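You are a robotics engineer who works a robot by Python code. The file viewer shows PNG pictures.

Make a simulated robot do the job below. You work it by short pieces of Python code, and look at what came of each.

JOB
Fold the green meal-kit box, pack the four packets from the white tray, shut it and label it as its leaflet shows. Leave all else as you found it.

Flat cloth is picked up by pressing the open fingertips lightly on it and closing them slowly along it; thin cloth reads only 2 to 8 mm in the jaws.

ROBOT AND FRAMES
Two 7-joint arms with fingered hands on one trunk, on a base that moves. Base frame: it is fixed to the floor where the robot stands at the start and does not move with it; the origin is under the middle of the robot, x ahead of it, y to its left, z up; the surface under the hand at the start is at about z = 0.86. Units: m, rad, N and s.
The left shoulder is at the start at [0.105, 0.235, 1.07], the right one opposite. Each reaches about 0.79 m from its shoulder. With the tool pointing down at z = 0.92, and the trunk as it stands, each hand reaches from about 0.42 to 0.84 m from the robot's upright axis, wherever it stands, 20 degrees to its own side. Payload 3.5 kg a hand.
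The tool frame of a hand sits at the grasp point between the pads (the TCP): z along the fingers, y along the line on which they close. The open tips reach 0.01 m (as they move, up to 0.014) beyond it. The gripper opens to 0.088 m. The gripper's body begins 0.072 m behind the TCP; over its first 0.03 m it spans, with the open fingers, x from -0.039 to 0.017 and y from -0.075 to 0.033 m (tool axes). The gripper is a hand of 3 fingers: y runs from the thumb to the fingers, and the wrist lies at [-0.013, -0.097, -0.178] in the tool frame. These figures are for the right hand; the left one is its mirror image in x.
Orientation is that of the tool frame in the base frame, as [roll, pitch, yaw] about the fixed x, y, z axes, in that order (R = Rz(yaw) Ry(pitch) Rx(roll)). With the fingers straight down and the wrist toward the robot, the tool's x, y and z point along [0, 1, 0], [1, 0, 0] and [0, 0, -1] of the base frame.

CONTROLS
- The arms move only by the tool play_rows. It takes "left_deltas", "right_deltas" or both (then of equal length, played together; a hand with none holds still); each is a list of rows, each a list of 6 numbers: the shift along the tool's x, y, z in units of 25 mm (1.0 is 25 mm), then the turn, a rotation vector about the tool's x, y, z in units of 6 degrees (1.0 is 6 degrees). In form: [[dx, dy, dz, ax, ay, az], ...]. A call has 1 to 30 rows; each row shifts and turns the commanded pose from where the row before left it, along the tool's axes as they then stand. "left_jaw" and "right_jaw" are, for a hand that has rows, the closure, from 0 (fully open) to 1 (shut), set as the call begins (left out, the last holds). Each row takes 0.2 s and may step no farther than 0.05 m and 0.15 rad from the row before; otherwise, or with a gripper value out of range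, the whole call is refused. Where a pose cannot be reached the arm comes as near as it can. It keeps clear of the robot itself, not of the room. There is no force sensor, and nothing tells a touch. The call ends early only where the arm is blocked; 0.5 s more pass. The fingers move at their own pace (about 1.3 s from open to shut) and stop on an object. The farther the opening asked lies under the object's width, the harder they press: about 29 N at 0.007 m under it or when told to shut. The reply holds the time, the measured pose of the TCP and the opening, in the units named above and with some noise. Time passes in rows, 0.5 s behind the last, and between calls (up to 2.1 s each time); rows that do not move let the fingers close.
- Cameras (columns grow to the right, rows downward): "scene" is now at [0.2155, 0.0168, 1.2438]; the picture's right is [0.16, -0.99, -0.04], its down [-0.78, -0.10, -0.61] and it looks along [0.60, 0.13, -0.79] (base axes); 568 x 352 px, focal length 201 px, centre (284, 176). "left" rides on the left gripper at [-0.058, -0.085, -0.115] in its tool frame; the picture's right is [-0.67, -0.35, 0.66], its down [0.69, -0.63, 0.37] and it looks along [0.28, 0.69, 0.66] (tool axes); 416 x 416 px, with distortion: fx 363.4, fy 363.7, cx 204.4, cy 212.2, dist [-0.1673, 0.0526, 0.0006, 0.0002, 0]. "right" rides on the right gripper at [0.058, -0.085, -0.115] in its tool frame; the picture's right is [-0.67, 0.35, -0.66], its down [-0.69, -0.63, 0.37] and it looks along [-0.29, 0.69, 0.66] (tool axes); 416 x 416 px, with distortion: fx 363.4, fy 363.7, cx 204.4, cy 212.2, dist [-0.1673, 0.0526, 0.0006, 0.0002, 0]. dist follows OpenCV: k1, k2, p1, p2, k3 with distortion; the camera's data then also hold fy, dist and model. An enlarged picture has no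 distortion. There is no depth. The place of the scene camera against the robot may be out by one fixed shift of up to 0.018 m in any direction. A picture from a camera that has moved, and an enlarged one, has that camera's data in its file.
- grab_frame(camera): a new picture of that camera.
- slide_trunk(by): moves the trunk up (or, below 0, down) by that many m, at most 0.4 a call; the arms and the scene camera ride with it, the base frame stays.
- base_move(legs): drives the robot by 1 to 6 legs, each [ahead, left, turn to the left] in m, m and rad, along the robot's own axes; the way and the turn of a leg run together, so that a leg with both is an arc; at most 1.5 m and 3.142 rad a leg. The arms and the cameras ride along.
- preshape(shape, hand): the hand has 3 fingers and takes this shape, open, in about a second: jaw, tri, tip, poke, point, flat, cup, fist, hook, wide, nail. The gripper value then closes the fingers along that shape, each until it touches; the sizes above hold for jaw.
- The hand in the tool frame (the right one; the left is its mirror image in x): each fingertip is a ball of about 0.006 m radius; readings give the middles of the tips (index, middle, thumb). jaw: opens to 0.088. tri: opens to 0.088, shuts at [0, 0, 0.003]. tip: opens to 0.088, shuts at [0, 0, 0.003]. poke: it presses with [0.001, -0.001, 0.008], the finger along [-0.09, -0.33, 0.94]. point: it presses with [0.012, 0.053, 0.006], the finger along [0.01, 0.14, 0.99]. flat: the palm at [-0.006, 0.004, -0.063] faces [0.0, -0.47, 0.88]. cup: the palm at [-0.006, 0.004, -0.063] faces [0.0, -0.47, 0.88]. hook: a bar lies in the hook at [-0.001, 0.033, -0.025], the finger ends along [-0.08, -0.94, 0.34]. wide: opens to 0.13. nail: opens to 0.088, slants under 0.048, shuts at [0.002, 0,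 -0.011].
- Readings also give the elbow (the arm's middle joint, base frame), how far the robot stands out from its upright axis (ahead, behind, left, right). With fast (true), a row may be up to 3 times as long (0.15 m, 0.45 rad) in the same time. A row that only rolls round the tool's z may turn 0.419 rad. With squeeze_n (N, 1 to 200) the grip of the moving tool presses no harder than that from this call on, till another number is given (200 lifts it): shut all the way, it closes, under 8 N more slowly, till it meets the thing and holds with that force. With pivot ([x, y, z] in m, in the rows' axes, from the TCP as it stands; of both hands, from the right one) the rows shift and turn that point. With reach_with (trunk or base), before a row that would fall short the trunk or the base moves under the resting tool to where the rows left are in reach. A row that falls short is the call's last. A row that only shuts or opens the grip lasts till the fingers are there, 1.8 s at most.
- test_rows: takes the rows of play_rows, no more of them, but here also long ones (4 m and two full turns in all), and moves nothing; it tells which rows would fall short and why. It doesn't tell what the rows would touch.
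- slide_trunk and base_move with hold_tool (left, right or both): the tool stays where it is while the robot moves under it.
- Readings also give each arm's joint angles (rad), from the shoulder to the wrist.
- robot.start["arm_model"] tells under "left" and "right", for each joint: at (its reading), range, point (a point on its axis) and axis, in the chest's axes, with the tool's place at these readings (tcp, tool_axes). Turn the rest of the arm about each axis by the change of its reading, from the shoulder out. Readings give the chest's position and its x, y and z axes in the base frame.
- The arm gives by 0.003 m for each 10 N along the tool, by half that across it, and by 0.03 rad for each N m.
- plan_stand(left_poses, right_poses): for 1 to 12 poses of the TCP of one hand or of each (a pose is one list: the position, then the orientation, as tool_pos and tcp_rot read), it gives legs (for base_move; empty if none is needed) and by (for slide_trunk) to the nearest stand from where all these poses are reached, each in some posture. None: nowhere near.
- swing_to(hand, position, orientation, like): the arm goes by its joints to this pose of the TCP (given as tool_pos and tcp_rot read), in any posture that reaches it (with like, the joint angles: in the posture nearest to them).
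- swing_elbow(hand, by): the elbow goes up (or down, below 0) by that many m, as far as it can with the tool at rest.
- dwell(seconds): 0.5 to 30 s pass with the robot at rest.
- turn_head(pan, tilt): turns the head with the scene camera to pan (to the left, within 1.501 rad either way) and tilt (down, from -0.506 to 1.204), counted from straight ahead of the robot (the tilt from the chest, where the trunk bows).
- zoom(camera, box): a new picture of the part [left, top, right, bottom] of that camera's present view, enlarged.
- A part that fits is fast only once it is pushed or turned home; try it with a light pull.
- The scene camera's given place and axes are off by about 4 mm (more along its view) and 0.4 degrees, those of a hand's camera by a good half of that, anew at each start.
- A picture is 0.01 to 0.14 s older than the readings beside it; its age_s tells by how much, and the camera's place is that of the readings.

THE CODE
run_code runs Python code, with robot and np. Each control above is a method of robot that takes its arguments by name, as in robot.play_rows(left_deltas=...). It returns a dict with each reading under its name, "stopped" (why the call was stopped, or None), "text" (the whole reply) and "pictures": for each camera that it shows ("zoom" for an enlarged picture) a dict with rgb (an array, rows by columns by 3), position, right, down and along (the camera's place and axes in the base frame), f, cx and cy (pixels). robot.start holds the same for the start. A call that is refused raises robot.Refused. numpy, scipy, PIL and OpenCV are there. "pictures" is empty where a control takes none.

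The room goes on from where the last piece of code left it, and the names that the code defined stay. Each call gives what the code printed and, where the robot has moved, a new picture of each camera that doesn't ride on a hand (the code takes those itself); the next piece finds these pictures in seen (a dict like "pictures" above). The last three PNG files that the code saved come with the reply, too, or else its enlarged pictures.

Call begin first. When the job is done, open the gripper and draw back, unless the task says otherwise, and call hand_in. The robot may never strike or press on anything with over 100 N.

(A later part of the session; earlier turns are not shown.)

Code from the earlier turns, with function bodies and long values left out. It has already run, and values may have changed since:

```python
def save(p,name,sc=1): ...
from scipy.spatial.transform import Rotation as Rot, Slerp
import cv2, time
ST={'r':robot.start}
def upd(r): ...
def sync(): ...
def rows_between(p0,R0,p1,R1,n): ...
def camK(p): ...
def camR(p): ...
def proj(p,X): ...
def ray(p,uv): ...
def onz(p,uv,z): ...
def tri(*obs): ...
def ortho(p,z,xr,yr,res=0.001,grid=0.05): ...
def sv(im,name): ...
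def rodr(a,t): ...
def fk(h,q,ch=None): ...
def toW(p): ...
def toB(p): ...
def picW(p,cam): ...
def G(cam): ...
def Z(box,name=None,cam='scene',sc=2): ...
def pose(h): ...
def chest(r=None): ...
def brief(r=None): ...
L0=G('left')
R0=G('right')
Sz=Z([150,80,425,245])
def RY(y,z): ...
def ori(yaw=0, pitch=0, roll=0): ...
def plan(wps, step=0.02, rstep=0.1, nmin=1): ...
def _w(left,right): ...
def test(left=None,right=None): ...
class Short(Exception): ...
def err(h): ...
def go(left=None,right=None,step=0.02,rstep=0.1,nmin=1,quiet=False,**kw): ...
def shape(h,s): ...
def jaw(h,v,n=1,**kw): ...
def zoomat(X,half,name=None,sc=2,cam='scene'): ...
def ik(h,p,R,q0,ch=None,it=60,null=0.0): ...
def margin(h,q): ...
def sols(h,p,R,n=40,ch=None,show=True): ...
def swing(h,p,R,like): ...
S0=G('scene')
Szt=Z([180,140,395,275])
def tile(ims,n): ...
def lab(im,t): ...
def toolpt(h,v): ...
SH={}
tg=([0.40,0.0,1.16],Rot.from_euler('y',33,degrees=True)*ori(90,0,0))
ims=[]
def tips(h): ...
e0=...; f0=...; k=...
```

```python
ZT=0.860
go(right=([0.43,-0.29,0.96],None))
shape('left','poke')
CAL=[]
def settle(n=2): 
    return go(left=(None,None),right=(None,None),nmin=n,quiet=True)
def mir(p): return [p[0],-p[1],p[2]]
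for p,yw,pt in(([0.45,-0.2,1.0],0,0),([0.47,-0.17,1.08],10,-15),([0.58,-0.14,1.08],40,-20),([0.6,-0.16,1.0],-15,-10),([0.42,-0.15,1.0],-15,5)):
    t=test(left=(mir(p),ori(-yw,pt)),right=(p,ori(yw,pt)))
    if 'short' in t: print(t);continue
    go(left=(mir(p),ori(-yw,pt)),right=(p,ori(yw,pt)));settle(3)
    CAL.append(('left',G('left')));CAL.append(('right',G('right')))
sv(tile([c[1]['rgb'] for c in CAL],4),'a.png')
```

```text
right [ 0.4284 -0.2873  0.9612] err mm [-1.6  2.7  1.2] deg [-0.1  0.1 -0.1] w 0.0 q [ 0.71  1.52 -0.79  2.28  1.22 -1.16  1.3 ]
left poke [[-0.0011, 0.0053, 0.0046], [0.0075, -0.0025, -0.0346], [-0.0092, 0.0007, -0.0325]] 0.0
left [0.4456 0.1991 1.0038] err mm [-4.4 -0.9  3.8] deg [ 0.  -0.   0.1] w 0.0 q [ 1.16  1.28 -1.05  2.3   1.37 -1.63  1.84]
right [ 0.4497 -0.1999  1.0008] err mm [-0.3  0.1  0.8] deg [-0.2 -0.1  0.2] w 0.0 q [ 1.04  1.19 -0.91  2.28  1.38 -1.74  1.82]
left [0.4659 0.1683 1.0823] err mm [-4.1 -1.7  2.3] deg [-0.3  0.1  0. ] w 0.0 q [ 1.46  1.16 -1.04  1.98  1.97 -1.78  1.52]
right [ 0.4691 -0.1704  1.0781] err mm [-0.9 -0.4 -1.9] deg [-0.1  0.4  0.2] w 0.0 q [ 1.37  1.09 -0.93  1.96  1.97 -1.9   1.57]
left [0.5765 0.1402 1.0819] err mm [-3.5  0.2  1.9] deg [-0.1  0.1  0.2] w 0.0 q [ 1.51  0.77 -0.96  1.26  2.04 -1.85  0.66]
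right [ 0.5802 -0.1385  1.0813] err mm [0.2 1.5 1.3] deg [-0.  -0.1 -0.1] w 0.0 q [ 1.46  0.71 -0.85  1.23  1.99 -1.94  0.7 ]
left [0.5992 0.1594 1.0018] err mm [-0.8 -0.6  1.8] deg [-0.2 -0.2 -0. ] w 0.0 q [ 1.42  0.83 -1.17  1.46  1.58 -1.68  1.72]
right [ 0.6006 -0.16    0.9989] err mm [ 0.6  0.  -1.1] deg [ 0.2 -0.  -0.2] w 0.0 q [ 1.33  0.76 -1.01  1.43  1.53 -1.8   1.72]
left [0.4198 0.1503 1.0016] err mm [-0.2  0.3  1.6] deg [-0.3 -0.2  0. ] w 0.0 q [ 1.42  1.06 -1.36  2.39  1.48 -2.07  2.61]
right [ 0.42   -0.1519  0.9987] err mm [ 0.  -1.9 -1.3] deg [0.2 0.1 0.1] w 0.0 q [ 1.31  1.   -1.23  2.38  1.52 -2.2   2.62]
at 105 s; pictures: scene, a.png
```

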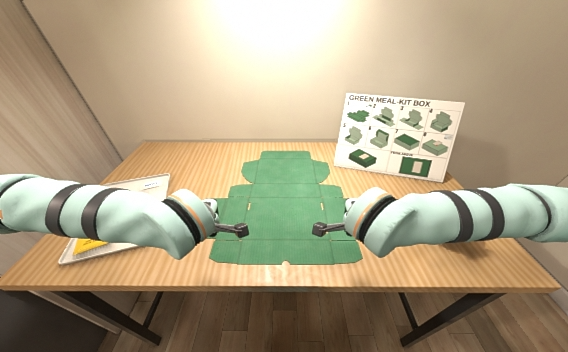

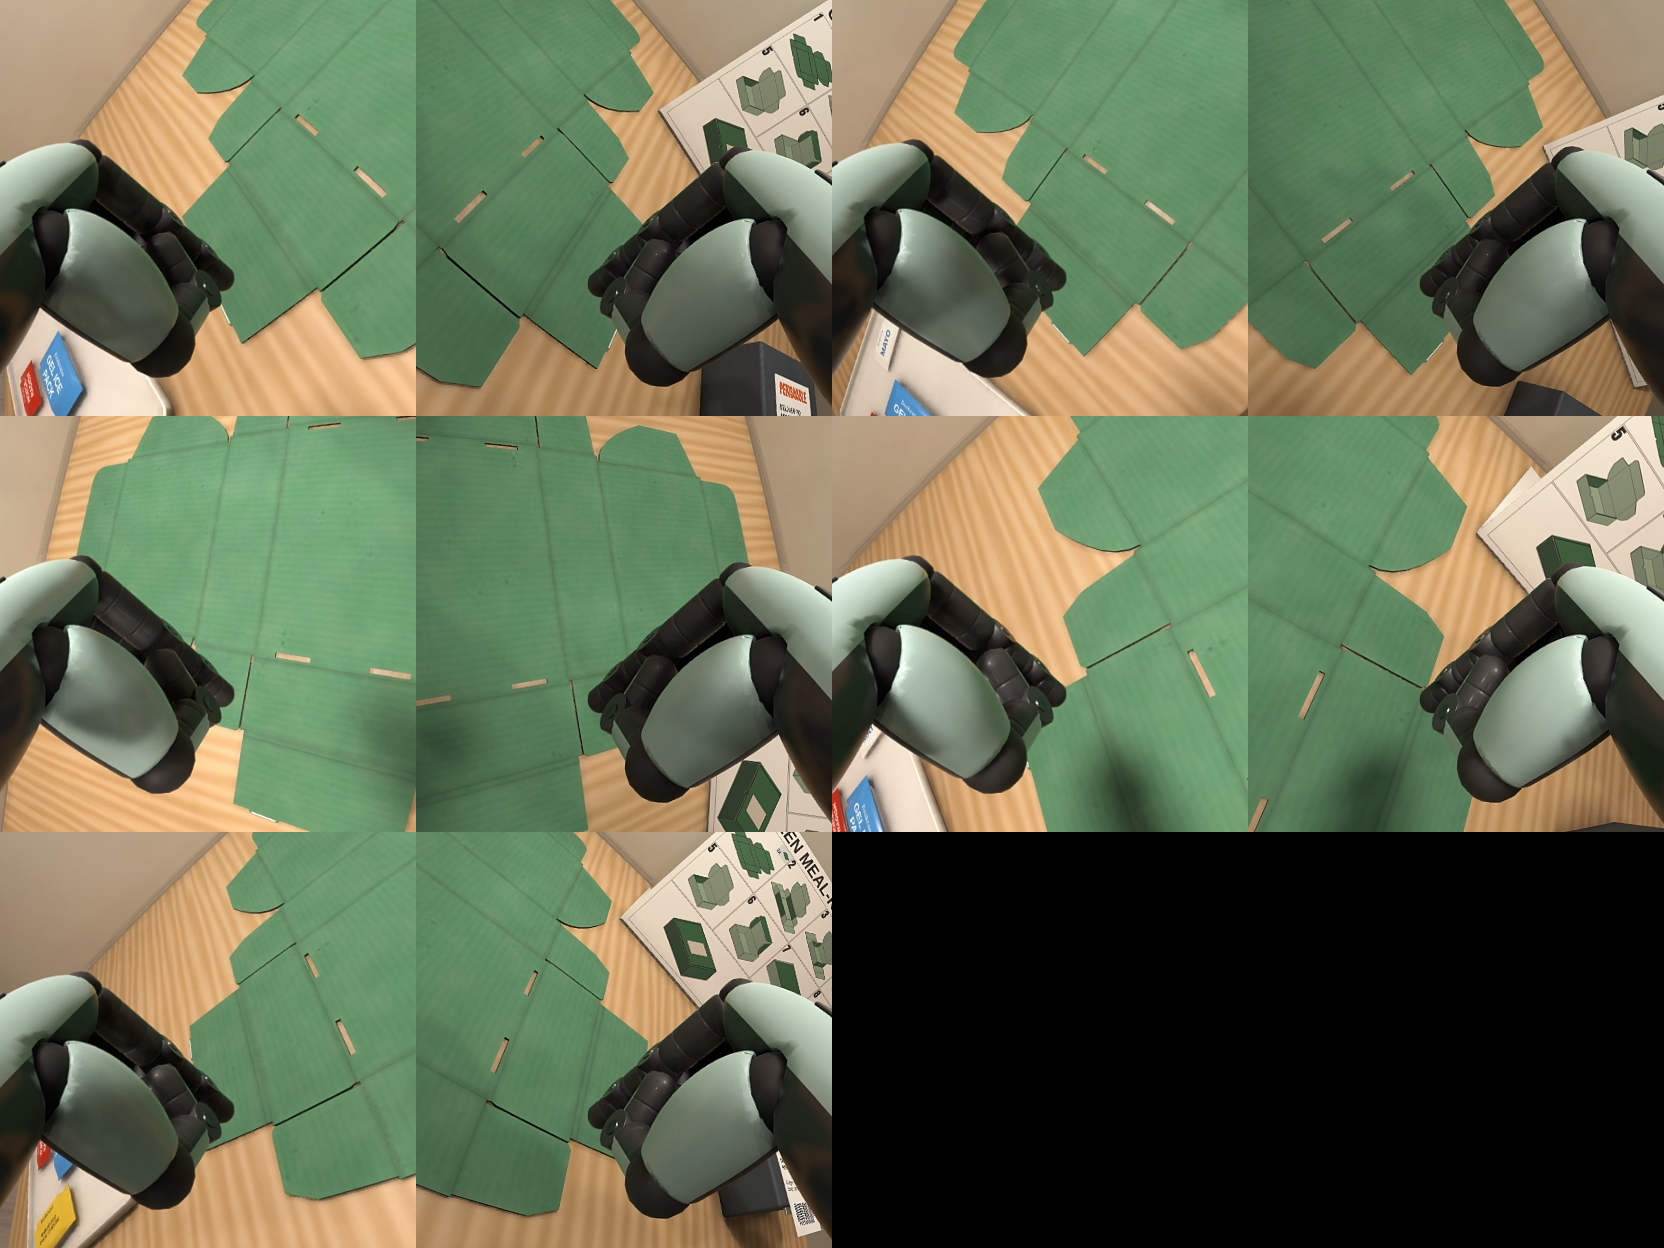

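```python
from scipy.optimize import least_squares
ZB=ZT+0.0015
def patch(p,c,half,res=0.0005,z=None):
    im=ortho(p,z or ZB,(c[0]-half,c[0]+half-1e-9),(c[1]-half,c[1]+half-1e-9),res,0).astype(np.float32)
    return im
def feat_im(im):
    s=im.sum(2)+30;g=(im[...,1]-im[...,0])/s
    return cv2.GaussianBlur(g.astype(np.float32),(0,0),1.0)
# features as read in the scene ortho (Sz, z=.862): px coords
fp=[(463,618),(463,778),(902,619),(902,778),(186,557),(186,838),(1181,560),(1180,841),(322,548),(322,848),(1046,550),(1044,848),(317,447),(1050,449),(316,945),(1048,949),(360,175),(1011,175),(462,417),(903,419),(681,968),(478,126),(893,126)]
F0=np.array([[1.0-v*0.0006,0.4-u*0.0006] for u,v in fp])
IM=[('scene',Sz),('scene',Szt),('left',L0),('right',R0)]+CAL
OBS=[]
for j,f in enumerate(F0):
    T=feat_im(patch(Sz,f,0.022,z=0.862))
    T=cv2.resize(T,None,fx=0.97,fy=0.97)
    g=np.array([0.653+(f[0]-0.672)*0.968,-0.011+(f[1]+0.009)*0.97])
    for i,(cam,p) in enumerate(IM):
        if i==0: OBS.append((i,j,proj(p,[f[0],f[1],0.862])[0]));continue
        c=f if cam=='scene' else g
        uv=proj(p,[[c[0]+a,c[1]+b,ZB] for a in(-.02,.02) for b in(-.02,.02)])
        if uv.min()<0 or uv[:,0].max()>p['rgb'].shape[1] or uv[:,1].max()>p['rgb'].shape[0]: continue
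        I=feat_im(patch(p,c,0.035))
        m=cv2.matchTemplate(I,T,cv2.TM_CCOEFF_NORMED);_,mx,_,loc=cv2.minMaxLoc(m)
        if mx<(0.75 if j<4 else 0.93): continue
        X=np.array([c[0]+0.035-(loc[1]+(T.shape[0]-1)/2+0.5)*0.0005,c[1]+0.035-(loc[0]+(T.shape[1]-1)/2+0.5)*0.0005,ZB])
        OBS.append((i,j,proj(p,X)[0]))
print(len(OBS),np.bincount([o[0] for o in OBS]))
def corr(p,x):
    q=dict(p);Rc=camR(p);q['position']=p['position']+Rc.T@x[:3];Rn=Rot.from_rotvec(x[3:6]).as_matrix().T@Rc
    q['right'],q['down'],q['along']=Rn;return q
ci={'scene':0,'left':1,'right':2}
def res(x):
    F=x[18:].reshape(-1,2);Q=[corr(p,x[6*ci[c]:6*ci[c]+6]) for c,p in IM];r=[]
    for i,j,uv in OBS: r+=list((onz(Q[i],uv,ZB)[:2]-F[j])/0.001)
    r+=list(x[:3]/0.015)+list(x[3:6]/0.007)
    for k in(6,12): r+=list(x[k:k+3]/0.002)+list(x[k+3:k+6]/0.004)
    return np.array(r)
x0=np.r_[np.zeros(18),(F0-[0.02,0]).ravel()]
o=least_squares(res,x0,loss='soft_l1',x_scale=0.001)
print(o.x[:18].reshape(3,6));rr=res(o.x)[:2*len(OBS)];print('rms',np.sqrt((rr**2).mean()),np.median(np.abs(rr)));print(o.x[18:].reshape(-1,2))
```

```text
139 [23 23  7  7 10  9 10  9  5  6  6  5 10  9]
[[ 0.0003  0.0063  0.0058 -0.0086  0.0003  0.0012]
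 [ 0.0019  0.0015  0.0034 -0.0006 -0.0012  0.    ]
 [ 0.0008 -0.0037  0.0013 -0.0012 -0.0038 -0.0018]]
rms 0.7759761817070867 0.35479694947762597
[[ 0.6131  0.1179]
 [ 0.5207  0.1182]
 [ 0.6122 -0.1372]
 [ 0.5204 -0.1374]
 [ 0.649   0.2783]
 [ 0.4864  0.2793]
 [ 0.6459 -0.2992]
 [ 0.4834 -0.2993]
 [ 0.6538  0.1996]
 [ 0.4803  0.2005]
 [ 0.652  -0.2207]
 [ 0.4797 -0.2203]
 [ 0.7117  0.2022]
 [ 0.7098 -0.2229]
 [ 0.4241  0.2042]
 [ 0.4214 -0.2229]
 [ 0.8679  0.1768]
 [ 0.8665 -0.2002]
 [ 0.7288  0.1186]
 [ 0.7273 -0.138 ]
 [ 0.4103 -0.0088]
 [ 0.8958  0.1085]
 [ 0.895  -0.1323]]
at 105 s; pictures: none, as the robot has not moved
```

```python
CX={c:o.x[6*ci[c]:6*ci[c]+6].copy() for c in ci}
_picW=picW
RAWAX={}
def fixpic(p,cam,base=None):
    # apply the mount correction (given in the axes of the un-enlarged camera)
    Rc=camR(base if base is not None else p);x=CX[cam];q=dict(p)
    q['position']=p['position']+Rc.T@x[:3];D=Rot.from_rotvec(Rc.T@x[3:6]).as_matrix()
    for k in('right','down','along'): q[k]=D@p[k]
    return q
print(camR(Szt),camR(S0),Szt['f'],Szt['cx'],Szt['cy'])
def G(cam): return fixpic(_picW(robot.grab_frame(camera=cam)['pictures'][cam],cam),cam)
def Z(box,name=None,cam='scene',sc=2):
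    p=fixpic(_picW(robot.zoom(camera=cam,box=[int(b) for b in box])['pictures']['zoom'],cam),cam)
    if name: save(p,name,sc)
    return p
def trim(n=4):
    E={'left':[],'right':[]}
    for i in range(n):
        settle(1)
        for h in E: E[h].append(np.r_[err(h)[0],err(h)[1]])
    return {h:np.mean(E[h],0) for h in E}
im=ortho(fixpic(Szt,'scene'),ZB,(0.38,0.98),(-0.33,0.31),res=0.0005,grid=0.02);sv(im,'a.png')
```

```text
[[-0.0002 -1.      0.0002]
 [-0.6367 -0.0001 -0.7711]
 [ 0.7711 -0.0002 -0.6367]] [[-0.0002 -1.      0.0002]
 [-0.6367 -0.0001 -0.7711]
 [ 0.7711 -0.0002 -0.6367]] 523.8 274.9 93.9
at 105 s; pictures: a.png
```

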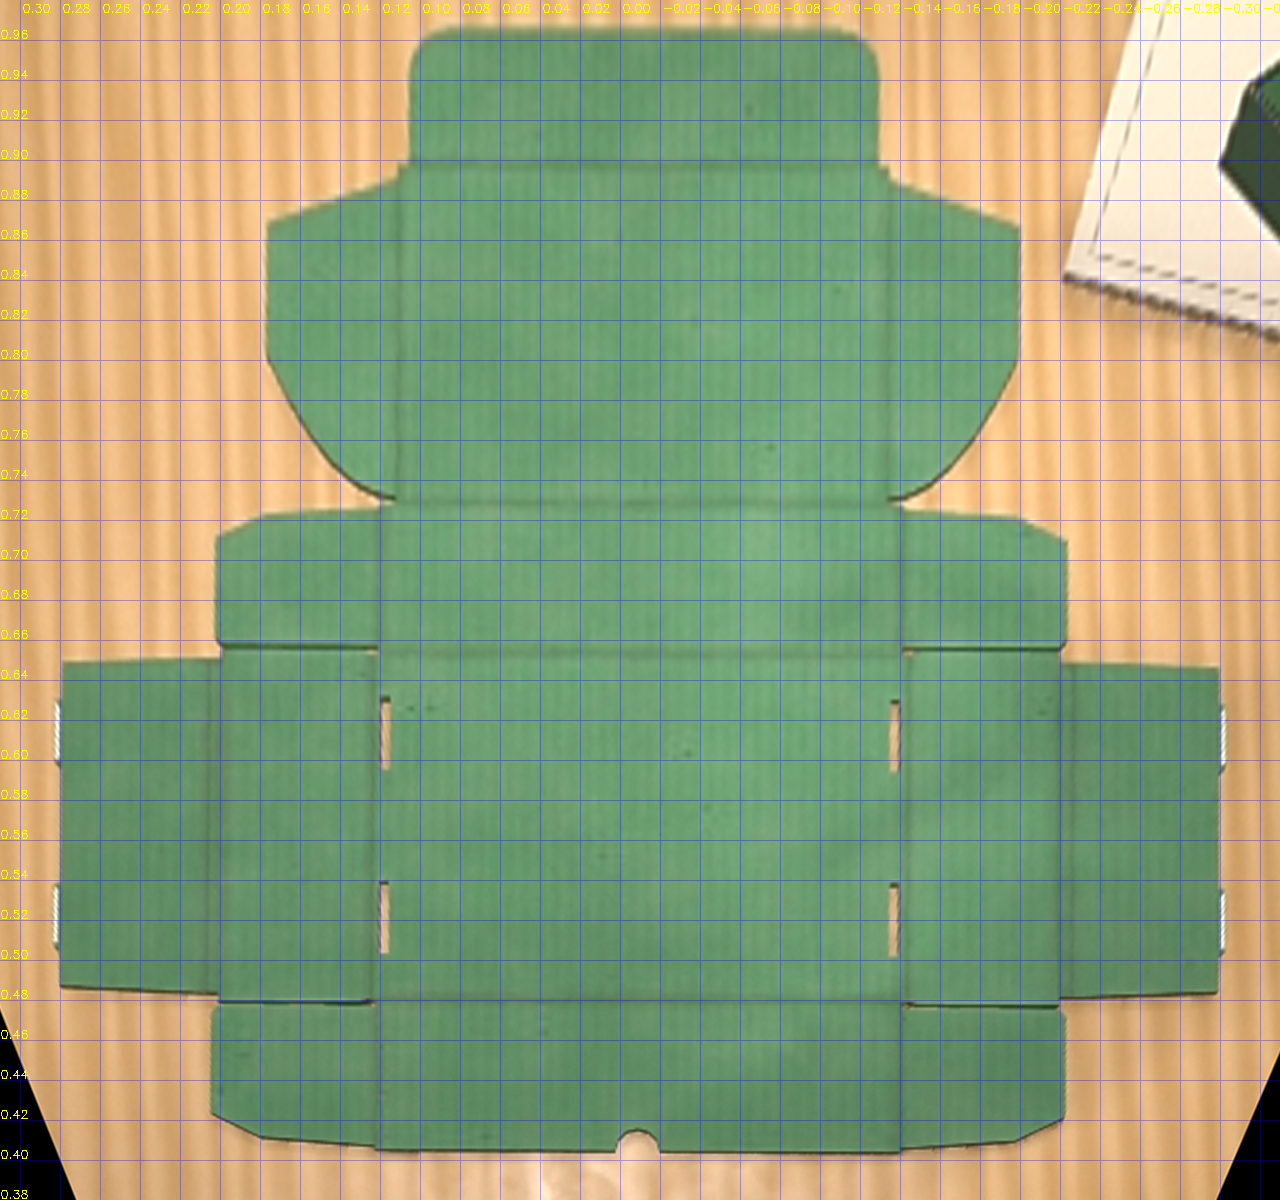

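```python
print(trim())
go(left=([0.45,0.3,1.08],ori(0)),right=([0.45,-0.12,1.12],ori(30)))
tg=([0.34,0.0,1.235],Rot.from_euler('y',35,degrees=True)*ori(90,0,0))
print(test(right=tg));go(right=tg)
shape('right','nail');ims=[];NP={}
for j in(0.2,0.35,0.5):
    jaw('right',j,squeeze_n=5);settle(3)
    z=zoomat(toolpt('right',[0,0.0,-0.012]),30);NP[j]=(z,pose('right'),tips('right'))
    im=cv2.resize(z['rgb'],None,fx=2,fy=2,interpolation=cv2.INTER_CUBIC)
    for t in tips('right'):
        u=proj(z,t)[0]*2;cv2.circle(im,(int(u[0]),int(u[1])),3,(255,0,0),-1)
    ims.append(lab(im[200:640],str(j)))
print(z['f'],np.linalg.norm(z['position']-pose('right')[0]))
sv(tile(ims,1),'a.png')
```

```text
{'left': array([ 0.2288,  0.7177,  0.2   , -0.2165, -0.0775,  0.0805]), 'right': array([ 1.2013, -0.6291,  0.2   ,  0.1947,  0.2844,  0.0578])}
left [0.447  0.2987 1.0836] err mm [-3.  -1.3  3.6] deg [ 0.1 -0.3  0. ] w 0.0 q [ 1.28  1.69 -1.04  2.25  1.63 -1.32  1.4 ]
right [ 0.451  -0.1208  1.1193] err mm [ 1.  -0.8 -0.7] deg [ 0.1  0.4 -0.1] w 0.0 q [ 1.32  1.09 -0.77  2.14  1.8  -1.7   1.31]
every row is in reach
right fingertips at the last pose, as now bent (base frame): [[0.454, 0.092, 1.234], [0.485, 0.079, 1.264], [0.471, 0.083, 1.266]]
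right [ 0.3395 -0.0003  1.2362] err mm [-0.5 -0.3  1.2] deg [ 0.1 -0.2 -0. ] w 0.0 q [ 1.54  0.67 -0.69  1.62  2.86 -1.87  0.69]
right nail [[0.0005, 0.0447, 0.003], [-0.0079, -0.0026, -0.0404], [-0.0003, -0.0468, 0.0022]] 0.0782
right jaw 0.2 [[0.0017, 0.0398, 0.0032], [-0.0064, -0.0033, -0.0396], [0.0004, -0.0406, 0.0016]] 0.0711
right jaw 0.35 [[-0.0006, 0.0323, -0.0042], [-0.0076, -0.003, -0.0409], [0.0004, -0.0331, -0.0046]] 0.0587
right jaw 0.5 [[-0.0002, 0.0276, -0.0115], [-0.0071, -0.0033, -0.0409], [-0.0004, -0.0279, -0.0113]] 0.0433
1176.3 0.25098926347244005
at 118 s; pictures: scene, a.png
```

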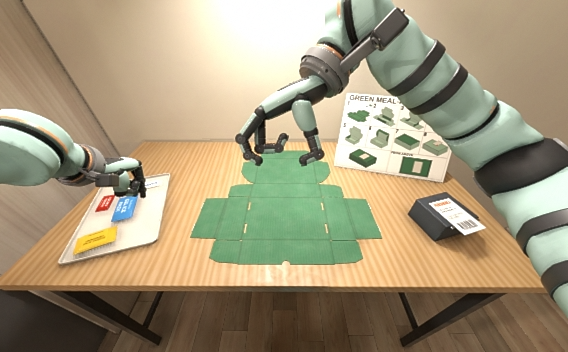

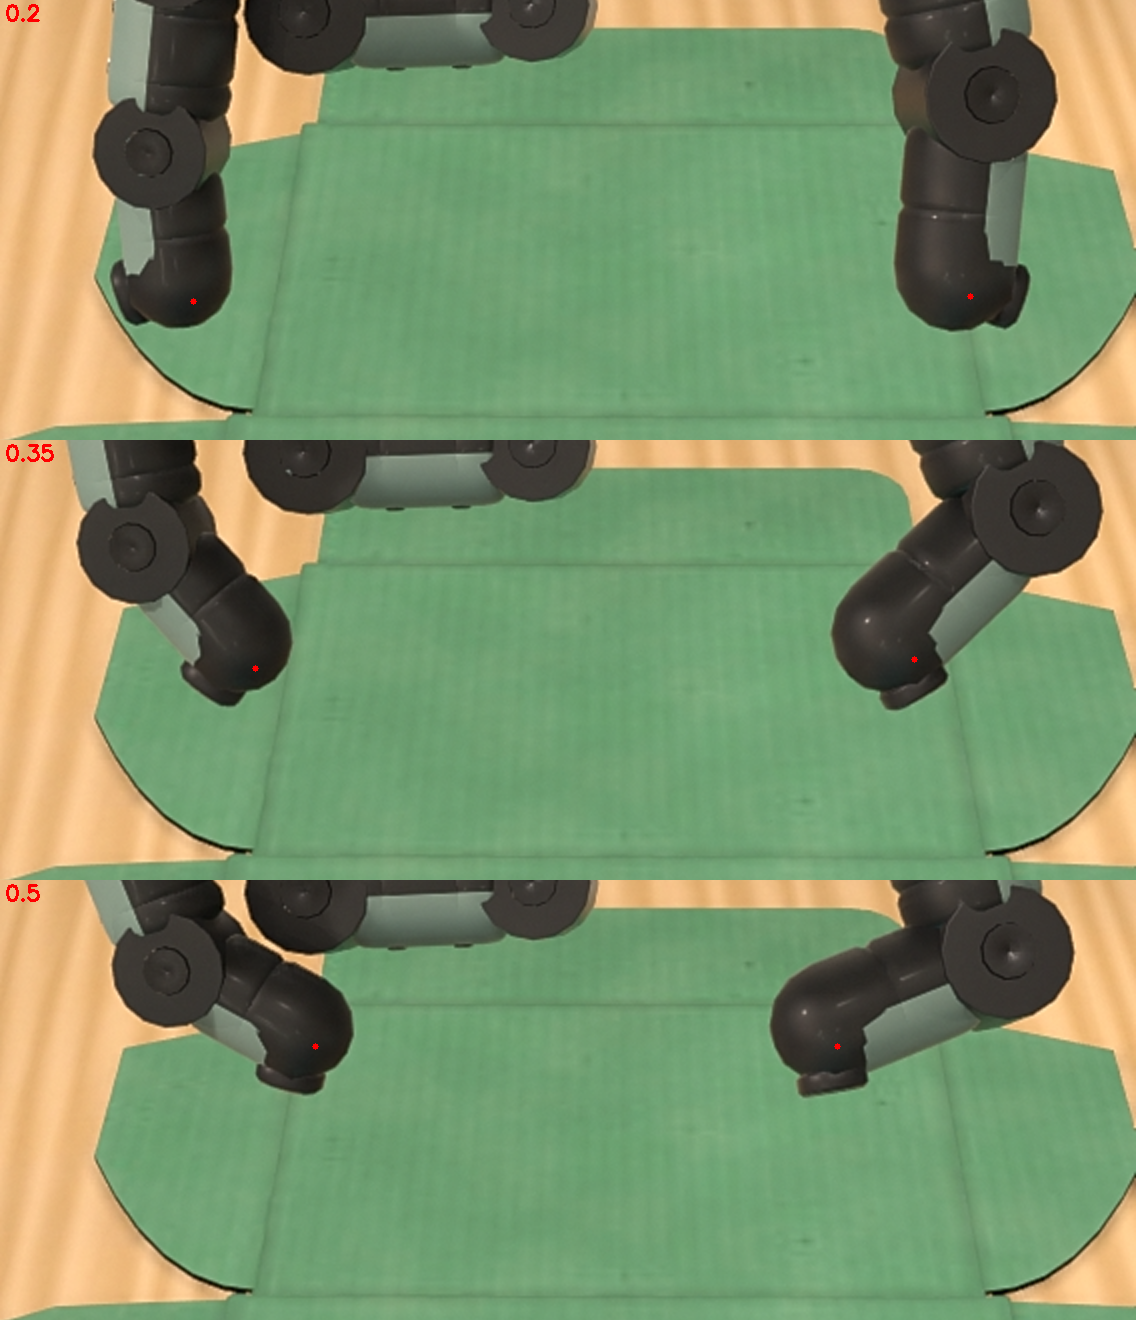

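```python
jaw('right',0.3)
go(right=[([0.40,-0.1,1.15],ori(40,0)),([0.42,-0.12,1.0],ori(20,15))])
shape('left','jaw')
go(left=[([0.52,0.2,1.02],ori(-40)),([0.58,0.06,0.90],ori(-75))])
go(left=([0.58,0.06,0.875],None))
for z in(0.871,0.869,0.867):
    go(left=([0.58,0.06,z],None));print(tips('left'))
def at(X,R,v): return (np.array(X,float)-R.apply(v),R)
print(ST['r']['right_fingertips'])
TN=np.array(ST['r']['right_fingertips'][2])
Rr=ori(0,15)
go(right=at([0.388,-0.09,0.885],Rr,TN));print(tips('right'))
save(G('right'),'a.png',2);save(G('left'),'b.png',2)
```

```text
right jaw 0.3 [[-0.0007, 0.0372, -0.003], [-0.0067, -0.0036, -0.0399], [-0.0002, -0.037, -0.0026]] 0.0613
right [ 0.4211 -0.1231  0.9993] err mm [ 1.1 -3.1 -0.7] deg [0.  0.1 0. ] w 0.0616 q [ 0.86  1.03 -0.86  2.46  0.96 -1.62  1.62]
left jaw [[-0.0043, 0.0476, 0.0026], [0.0088, 0.0466, 0.0043], [0.0002, -0.0462, 0.0022]] 0.0816
left [0.5804 0.0583 0.902 ] err mm [ 0.4 -1.7  2. ] deg [-0.2 -0.2  0.1] w 0.0875 q [ 1.2   0.59 -1.03  1.13  1.96 -1.17 -0.42]
left [0.5807 0.0588 0.8765] err mm [ 0.7 -1.2  1.5] deg [-0.4 -0.2  0. ] w 0.0875 q [ 1.16  0.56 -1.02  1.09  1.94 -1.13 -0.47]
left [0.5792 0.0597 0.8733] err mm [-0.8 -0.3  2.3] deg [-0.3 -0.2  0.1] w 0.0875 q [ 1.16  0.56 -1.02  1.08  1.94 -1.13 -0.48]
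[[0.587  0.0114 0.8712]
 [0.6009 0.0143 0.8703]
 [0.5665 0.1084 0.872 ]]
left [0.5777 0.06   0.8715] err mm [-2.3 -0.   2.5] deg [-0.5 -0.3  0.1] w 0.0876 q [ 1.15  0.56 -1.02  1.08  1.94 -1.13 -0.49]
[[0.5854 0.0116 0.8696]
 [0.6001 0.0129 0.8694]
 [0.565  0.1087 0.87  ]]
left [0.578  0.0597 0.8716] err mm [-2.  -0.3  4.6] deg [-0.6 -0.2  0.1] w 0.0876 q [ 1.15  0.55 -1.02  1.06  1.94 -1.13 -0.5 ]
[[0.5858 0.0113 0.8697]
 [0.5996 0.0143 0.8694]
 [0.5652 0.1083 0.8701]]
[[-0.0007, 0.0372, -0.003], [-0.0067, -0.0036, -0.0399], [-0.0008, -0.0387, -0.0031]]
right [ 0.4252 -0.0874  0.8914] err mm [-1.   1.8 -0.6] deg [0.1 0.  0. ] w 0.0616 q [ 0.7   0.65 -1.06  2.22  0.61 -1.98  1.99]
[[ 0.4604 -0.0882  0.9039]
 [ 0.4114 -0.0942  0.929 ]
 [ 0.387  -0.0882  0.8844]]
at 133 s; pictures: scene, a.png, b.png
```

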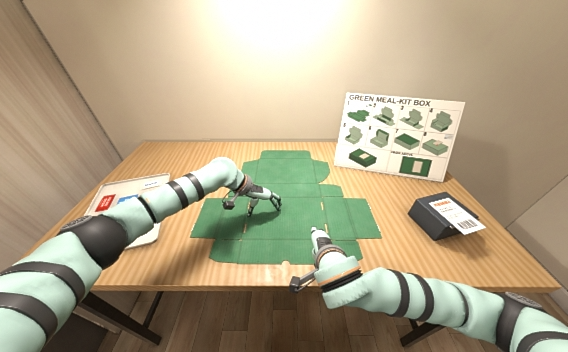

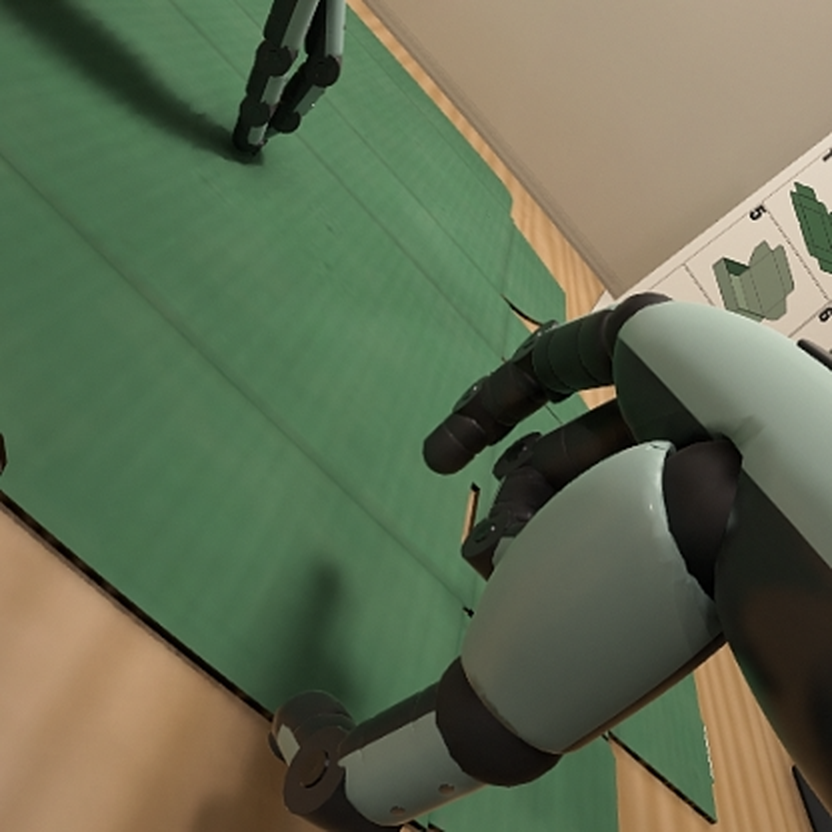

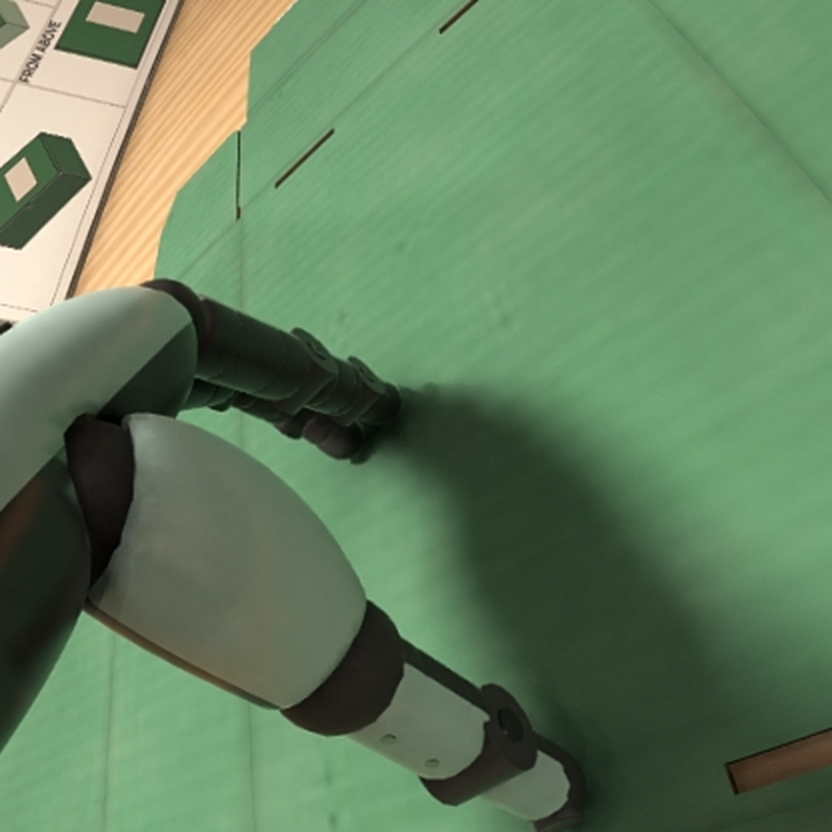

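```python
def hz(h,X,half=50):
    return zoomat(X,half,cam=h)['rgb']
print(toW(ST['r']['right_elbow']),toW(ST['r']['left_elbow']))
ims=[]
for z in(0.872,0.869,0.867,0.865):
    go(right=at([0.388,-0.09,z],Rr,TN));print(tips('right')[2],ST['r']['right_fingertips'][2])
ims.append(hz('right',[0.404,-0.08,0.862]))
for x in(0.394,0.398,0.402,0.405):
    go(right=at([x,-0.09,0.866],Rr,TN));print(tips('right')[2],ST['r']['right_fingertips'][2])
    ims.append(lab(hz('right',[0.404,-0.08,0.862]),str(x)))
sv(tile(ims,3),'a.png')
```

```text
[ 0.2352 -0.3812  0.9956] [0.3259 0.3128 1.0897]
right [ 0.4273 -0.0895  0.8787] err mm [ 1.2 -0.3 -0.3] deg [0.2 0.1 0.1] w 0.0616 q [ 0.7   0.65 -1.09  2.19  0.56 -1.93  1.98]
[ 0.3891 -0.0904  0.8718] [-0.0008, -0.0387, -0.0031]
right [ 0.4263 -0.089   0.8753] err mm [ 0.2  0.2 -0.7] deg [0.2 0.1 0.1] w 0.0616 q [ 0.69  0.65 -1.1   2.18  0.55 -1.92  1.98]
[ 0.3881 -0.0898  0.8684] [-0.0008, -0.0387, -0.0031]
right [ 0.4258 -0.0882  0.8751] err mm [-0.4  1.   1.1] deg [0.2 0.1 0.1] w 0.0617 q [ 0.69  0.65 -1.1   2.18  0.55 -1.92  1.98]
[ 0.3888 -0.0878  0.8688] [0.0005, -0.0374, -0.0034]
right [ 0.4257 -0.0898  0.8736] err mm [-0.5 -0.6  1.6] deg [ 0.2  0.4 -0.1] w 0.0615 q [ 0.69  0.65 -1.1   2.18  0.55 -1.91  1.98]
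[ 0.3891 -0.0885  0.8679] [0.0012, -0.0368, -0.0037]
right [ 0.4335 -0.0893  0.8731] err mm [ 1.4 -0.1  0.1] deg [ 0.1  0.4 -0.1] w 0.0612 q [ 0.7   0.65 -1.09  2.16  0.56 -1.9   1.97]
[ 0.3964 -0.0907  0.8675] [-0.0015, -0.0373, -0.004]
right [ 0.4368 -0.0889  0.8751] err mm [0.6 0.3 2.1] deg [ 0.1  0.4 -0.1] w 0.0612 q [ 0.7   0.65 -1.09  2.15  0.56 -1.88  1.96]
[ 0.3997 -0.0903  0.8695] [-0.0015, -0.0373, -0.004]
right [ 0.439  -0.0874  0.8743] err mm [-1.2  1.8  1.3] deg [0.2 0.5 0.1] w 0.062 q [ 0.71  0.65 -1.09  2.13  0.56 -1.87  1.96]
[ 0.4007 -0.0889  0.8674] [-0.0015, -0.0388, -0.0029]
right [ 0.4422 -0.0892  0.8746] err mm [-1.  -0.   1.6] deg [0.2 0.6 0.1] w 0.062 q [ 0.72  0.65 -1.08  2.13  0.57 -1.86  1.95]
[ 0.4049 -0.0891  0.8684] [0.0002, -0.0377, -0.0032]
at 139 s; pictures: scene, a.png
```

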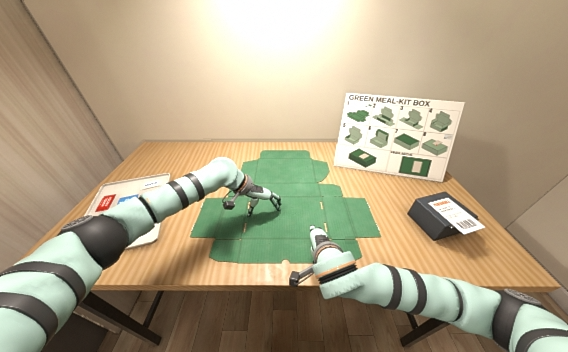

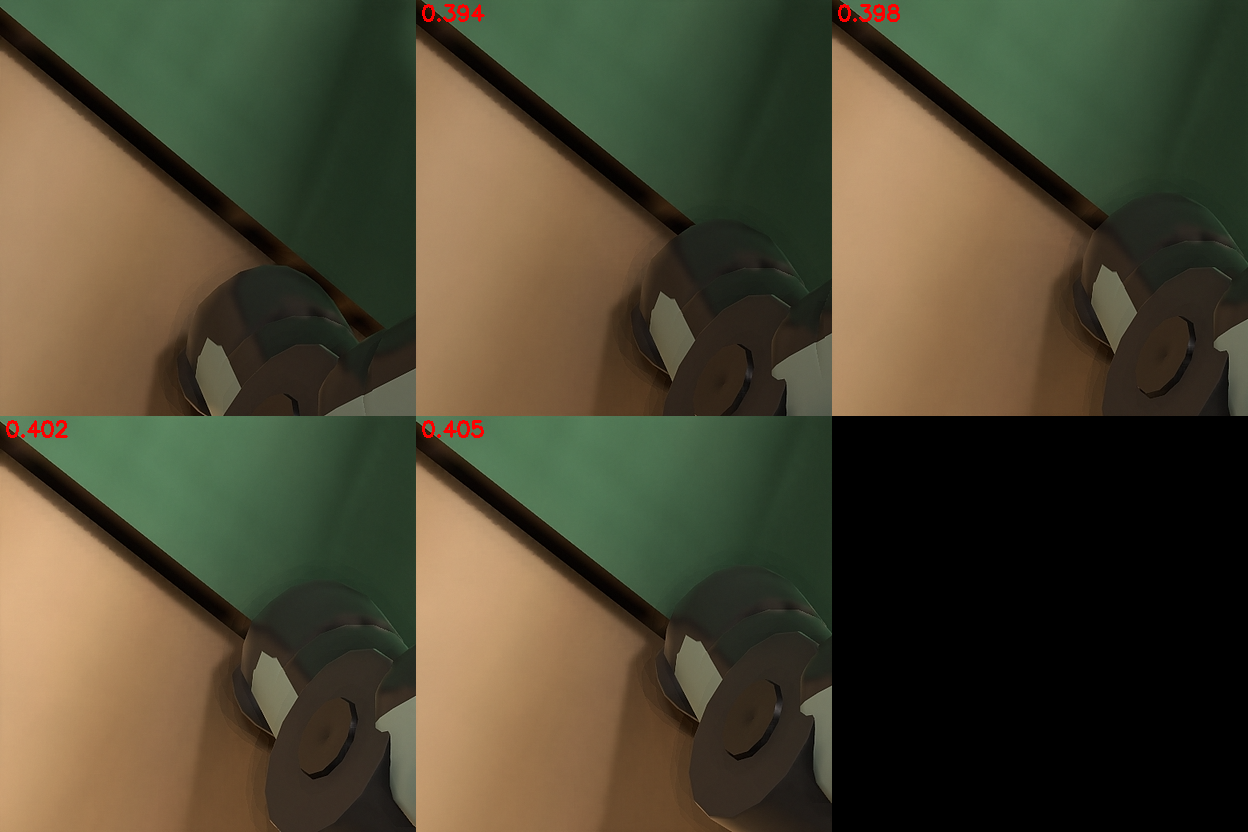

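```python
ims=[]
for x,z in((0.407,0.866),(0.407,0.871),(0.408,0.877)):
    go(right=at([x,-0.09,z],Rr,TN),step=0.002);print(tips('right')[2],ST['r']['right_fingertips'][2])
    ims.append(lab(hz('right',[0.404,-0.08,z-0.004]),str((x,z))))
sv(tile(ims,3),'a.png')
Z([180,190,395,280],'b.png')
```

```text
right [ 0.4443 -0.0892  0.8739] err mm [-0.9  0.   0.9] deg [0.2 0.5 0.1] w 0.0615 q [ 0.73  0.66 -1.09  2.12  0.57 -1.86  1.96]
[ 0.408  -0.0891  0.8684] [0.0001, -0.0365, -0.0037]
right [ 0.4452 -0.0881  0.8775] err mm [ 0.   1.1 -0.5] deg [0.1 0.2 0.1] w 0.0617 q [ 0.74  0.65 -1.09  2.13  0.57 -1.87  1.96]
[ 0.4092 -0.0879  0.8711] [0.0002, -0.0365, -0.003]
right [ 0.4462 -0.0866  0.885 ] err mm [0.  2.6 1. ] deg [0.1 0.1 0.1] w 0.0617 q [ 0.74  0.65 -1.07  2.14  0.59 -1.89  1.96]
[ 0.4094 -0.0863  0.8799] [0.0003, -0.0369, -0.0045]
at 142 s; pictures: scene, a.png, b.png
```

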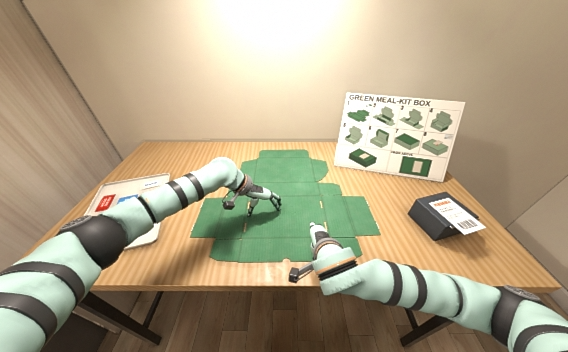

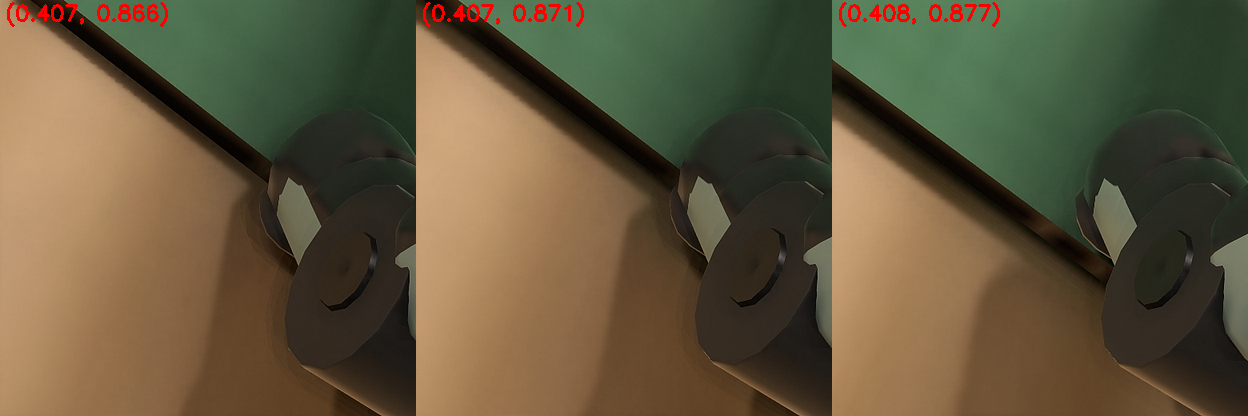

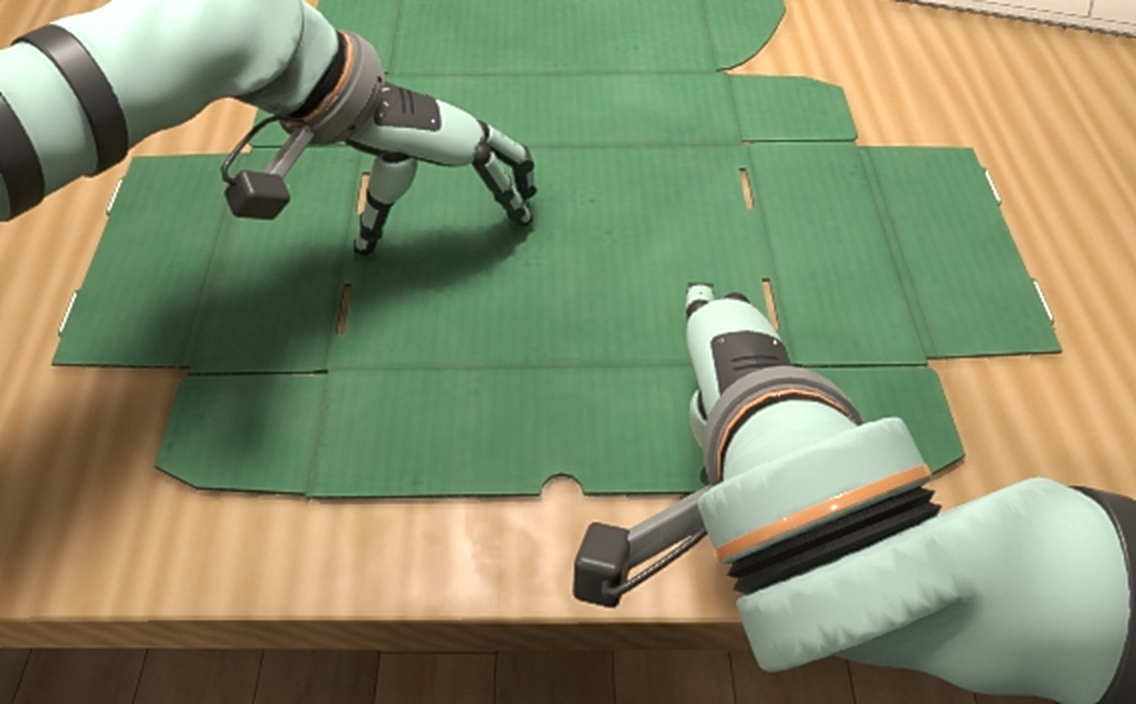

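```python
TK=0.002
def sym(P): return P+[(a,-b) for a,b in P[::-1]]
PAN={}  # name: (parent, hinge point, hinge axis, polygon)
PAN['base']=(None,None,None,[(-.086,.1335),(.086,.1335),(.086,-.1335),(-.086,-.1335)])
PAN['F']=('base',(-.086,0),(0,1),sym([(-.086,.131),(-.162,.131),(-.162,.011),(-.154,.008),(-.151,.0001)]))
PAN['B']=('base',(.086,0),(0,-1),sym([(.086,.131),(.162,.131)]))
PAN['lid']=('B',(.162,0),(0,-1),sym([(.162,.1225),(.330,.1225)]))
PAN['tuck']=('lid',(.330,0),(0,-1),sym([(.330,.1175),(.380,.1175),(.394,.1115),(.400,.098)]))
for n,s in(('L',1),('R',-1)):
    f=lambda P:[(a,s*b) for a,b in P]
    PAN['eF'+n]=('F',(0,s*.131),(s,0),f([(-.089,.131),(-.089,.210),(-.092,.213),(-.144,.213),(-.156,.188),(-.160,.131)]))
    PAN['eB'+n]=('B',(0,s*.131),(s,0),f([(.089,.131),(.089,.210),(.092,.213),(.144,.213),(.156,.188),(.160,.131)]))
    PAN['S'+n]=('base',(0,s*.1335),(s,0),f([(-.087,.1335),(-.087,.210),(.087,.210),(.087,.1335)]))
    PAN['T'+n]=('S'+n,(0,s*.210),(s,0),f([(-.084,.210),(-.084,.216),(.084,.216),(.084,.210)]))
    PAN['I'+n]=('T'+n,(0,s*.216),(s,0),f([(-.084,.216),(-.0815,.289),(.0815,.289),(.084,.216)]))
    PAN['d'+n]=('lid',(0,s*.1225),(s,0),f([(.164,.1225),(.167,.138),(.180,.155),(.203,.172),(.235,.188),(.301,.188),(.324,.1225)]))
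SLOTS=[[(sa*.028,sb*.125),(sa*.063,sb*.125),(sa*.063,sb*.130),(sa*.028,sb*.130)] for sa in(1,-1) for sb in(1,-1)]
BX={k:0.0 for k in PAN if k!='base'};BX.update(x=0.566,y=-0.010,yaw=-0.25,z=0.0,pitch=0.0,roll=0.0)
def frames(B):
    R0=Rot.from_euler('xyz',[B['roll'],B['pitch'],B['yaw']],degrees=True).as_matrix()
    T={'base':(R0,np.array([B['x'],B['y'],ZT+TK/2+B['z']]))}
    for k,(par,hp,ax,_) in PAN.items():
        if par is None: continue
        Rp,op=T[par];hp=np.array([hp[0],hp[1],0.]);Ri=rodr(np.array([ax[0],ax[1],0.]),np.radians(B[k]))
        T[k]=(Rp@Ri,op+Rp@(hp-Ri@hp))
    return T
def bp(k,a,b,n=0.0,B=None,**kw):
    B=dict(B or BX);B.update(kw);R,o_=frames(B)[k];return R@np.array([a,b,n])+o_
def polys(B,n=TK/2):
    T=frames(B);return {k:(T[k][0]@np.c_[np.array(PAN[k][3]),np.full(len(PAN[k][3]),n)].T).T+T[k][1] for k in PAN},T
def overlay(p,B=None,sc=2,col=(255,0,0)):
    B=B or BX;im=cv2.resize(p['rgb'],None,fx=sc,fy=sc,interpolation=cv2.INTER_CUBIC);ov=im.copy();P,T=polys(B)
    P=list(P.values())+[(T['base'][0]@np.c_[np.array(s),np.full(4,TK/2)].T).T+T['base'][1] for s in SLOTS]
    for V in P:
        for i in range(len(V)):
            uv=proj(p,np.linspace(V[i],V[(i+1)%len(V)],8))*sc-0.5
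            if np.abs(uv).max()<5000: cv2.polylines(ov,[np.round(uv*8).astype(np.int32)],False,col,1,cv2.LINE_AA,3)
    return cv2.addWeighted(im,0.4,ov,0.6,0)
# free (cut) edges for the fitter
def _edges():
    E=[]
    for k,(par,hp,ax,P) in PAN.items():
        if k=='base': continue
        for i in range(len(P)):
            a,b=np.array(P[i]),np.array(P[(i+1)%len(P)]);L=np.linalg.norm(b-a)
            if L<0.01: continue
            n=max(1,int(L/0.008))
            for t in (np.arange(n)+0.5)/n: E.append((k,a+(b-a)*t,(b-a)/L))
    return E
EDG=_edges()
def visible(X,c,T,skip):
    vis=np.ones(len(X),bool)
    for k in PAN:
        R,o_=T[k];cl=R.T@(c-o_);Xl=(X-o_)@R
        with np.errstate(all='ignore'): t=cl[2]/(cl[2]-Xl[:,2])
        H=cl+(Xl-cl)*t[:,None];d=(1-t)*np.linalg.norm(Xl-cl,axis=1)
        cand=np.where((t>0)&(d>0.004)&(skip!=k))[0];poly=np.array(PAN[k][3],np.float32)*1000
        for i in cand:
            if cv2.pointPolygonTest(poly,(float(H[i,0]*1000),float(H[i,1]*1000)),True)>-1.5: vis[i]=False
    return vis
EK=np.array([e[0] for e in EDG]);EP=np.array([[*e[1],TK/2] for e in EDG]);ED=np.array([[*e[2],0] for e in EDG])
def epts(B):
    T=frames(B);X=np.zeros_like(EP);D=np.zeros_like(EP)
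    for k in PAN:
        m=EK==k;X[m]=EP[m]@T[k][0].T+T[k][1];D[m]=ED[m]@T[k][0].T
    return X,D,T
def fit(pics,free,B=None,rad=(0.008,0.004,0.002),only=None,show=True):
    B=dict(B or BX);pics=pics if isinstance(pics,list) else [pics];sc=np.array([0.001 if k in'xyz' else 0.5 for k in free])
    FI=[]
    for p in pics:
        im=cv2.GaussianBlur(p['rgb'].astype(np.float32),(0,0),0.8);FI.append((im[...,1]-im[...,0])/(im.sum(2)+40))
    for rd in rad:
        X,D,T=epts(B);M=[]
        for p,fi in zip(pics,FI):
            vis=visible(X,p['position'],T,EK)
            if only: vis&=np.isin(EK,only)
            u=proj(p,X);d=proj(p,X+D*0.002)-u;nn=np.c_[-d[:,1],d[:,0]];nn/=np.linalg.norm(nn,axis=1)[:,None]+1e-9
            pp=p['f']/np.linalg.norm(X-p['position'],axis=1);H,W_=fi.shape
            idx=[];tg=[]
            for i in np.where(vis&(u[:,0]>4)&(u[:,1]>4)&(u[:,0]<W_-4)&(u[:,1]<H-4))[0]:
                r_=max(2.5,rd*pp[i]);s=np.arange(-r_-1,r_+1.01,0.25);q=u[i]+s[:,None]*nn[i]-0.5
                v=cv2.remap(fi,q[:,0].astype(np.float32)[None],q[:,1].astype(np.float32)[None],cv2.INTER_LINEAR,borderMode=cv2.BORDER_REPLICATE)[0]
                g=np.abs(v[8:]-v[:-8]);j=g.argmax()
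                if g[j]>0.06 and 0<j<len(g)-1 and max(v[j],v[j+8])>0.05 and min(v[max(0,j-4)],v[min(len(v)-1,j+12)])<-0.02: idx.append(i);tg.append(u[i]+s[j+4]*nn[i])
            if idx: M.append((p,np.array(idx),np.array(tg),nn[idx],pp[idx]))
        x0=np.array([B[k] for k in free])
        def rs(x):
            B2=dict(B);B2.update(zip(free,x0+x*sc));X2=epts(B2)[0]
            return np.concatenate([((proj(p,X2[i])-t)*n).sum(1)/pp*1000 for p,i,t,n,pp in M]+[x*0.03])
        o_=least_squares(rs,np.zeros(len(free)),loss='cauchy',f_scale=0.8);B.update(zip(free,x0+o_.x*sc))
    if show: print('fit',{k:round(float(B[k]),4 if k in'xyz' else 1) for k in free},'n',len(o_.fun),'med',np.median(np.abs(o_.fun)).round(2))
    return B
print(fit(fixpic(Szt,'scene'),['x','y','yaw']))
def look(box=None,name=None):
    if box is None:
        p=G('scene');P,_=polys(BX);uv=proj(p,np.vstack(list(P.values())));box=[max(0,uv[:,0].min()-12),max(0,uv[:,1].min()-12),min(568,uv[:,0].max()+12),min(352,uv[:,1].max()+12)]
    return Z(box,name)
z=look();BX=fit(z,['x','y','yaw']);sv(overlay(z),'a.png')
```

```text
fit {'x': 0.5661, 'y': -0.0097, 'yaw': -0.3} n 270 med 0.64
{'F': 0.0, 'B': 0.0, 'lid': 0.0, 'tuck': 0.0, 'eFL': 0.0, 'eBL': 0.0, 'SL': 0.0, 'TL': 0.0, 'IL': 0.0, 'dL': 0.0, 'eFR': 0.0, 'eBR': 0.0, 'SR': 0.0, 'TR': 0.0, 'IR': 0.0, 'dR': 0.0, 'x': np.float64(0.5660742555198507), 'y': np.float64(-0.009661054292631529), 'yaw': np.float64(-0.33313227739688334), 'z': 0.0, 'pitch': 0.0, 'roll': 0.0}
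fit {'x': 0.5718, 'y': -0.008, 'yaw': 0.7} n 228 med 0.77
at 142 s; pictures: a.png
```

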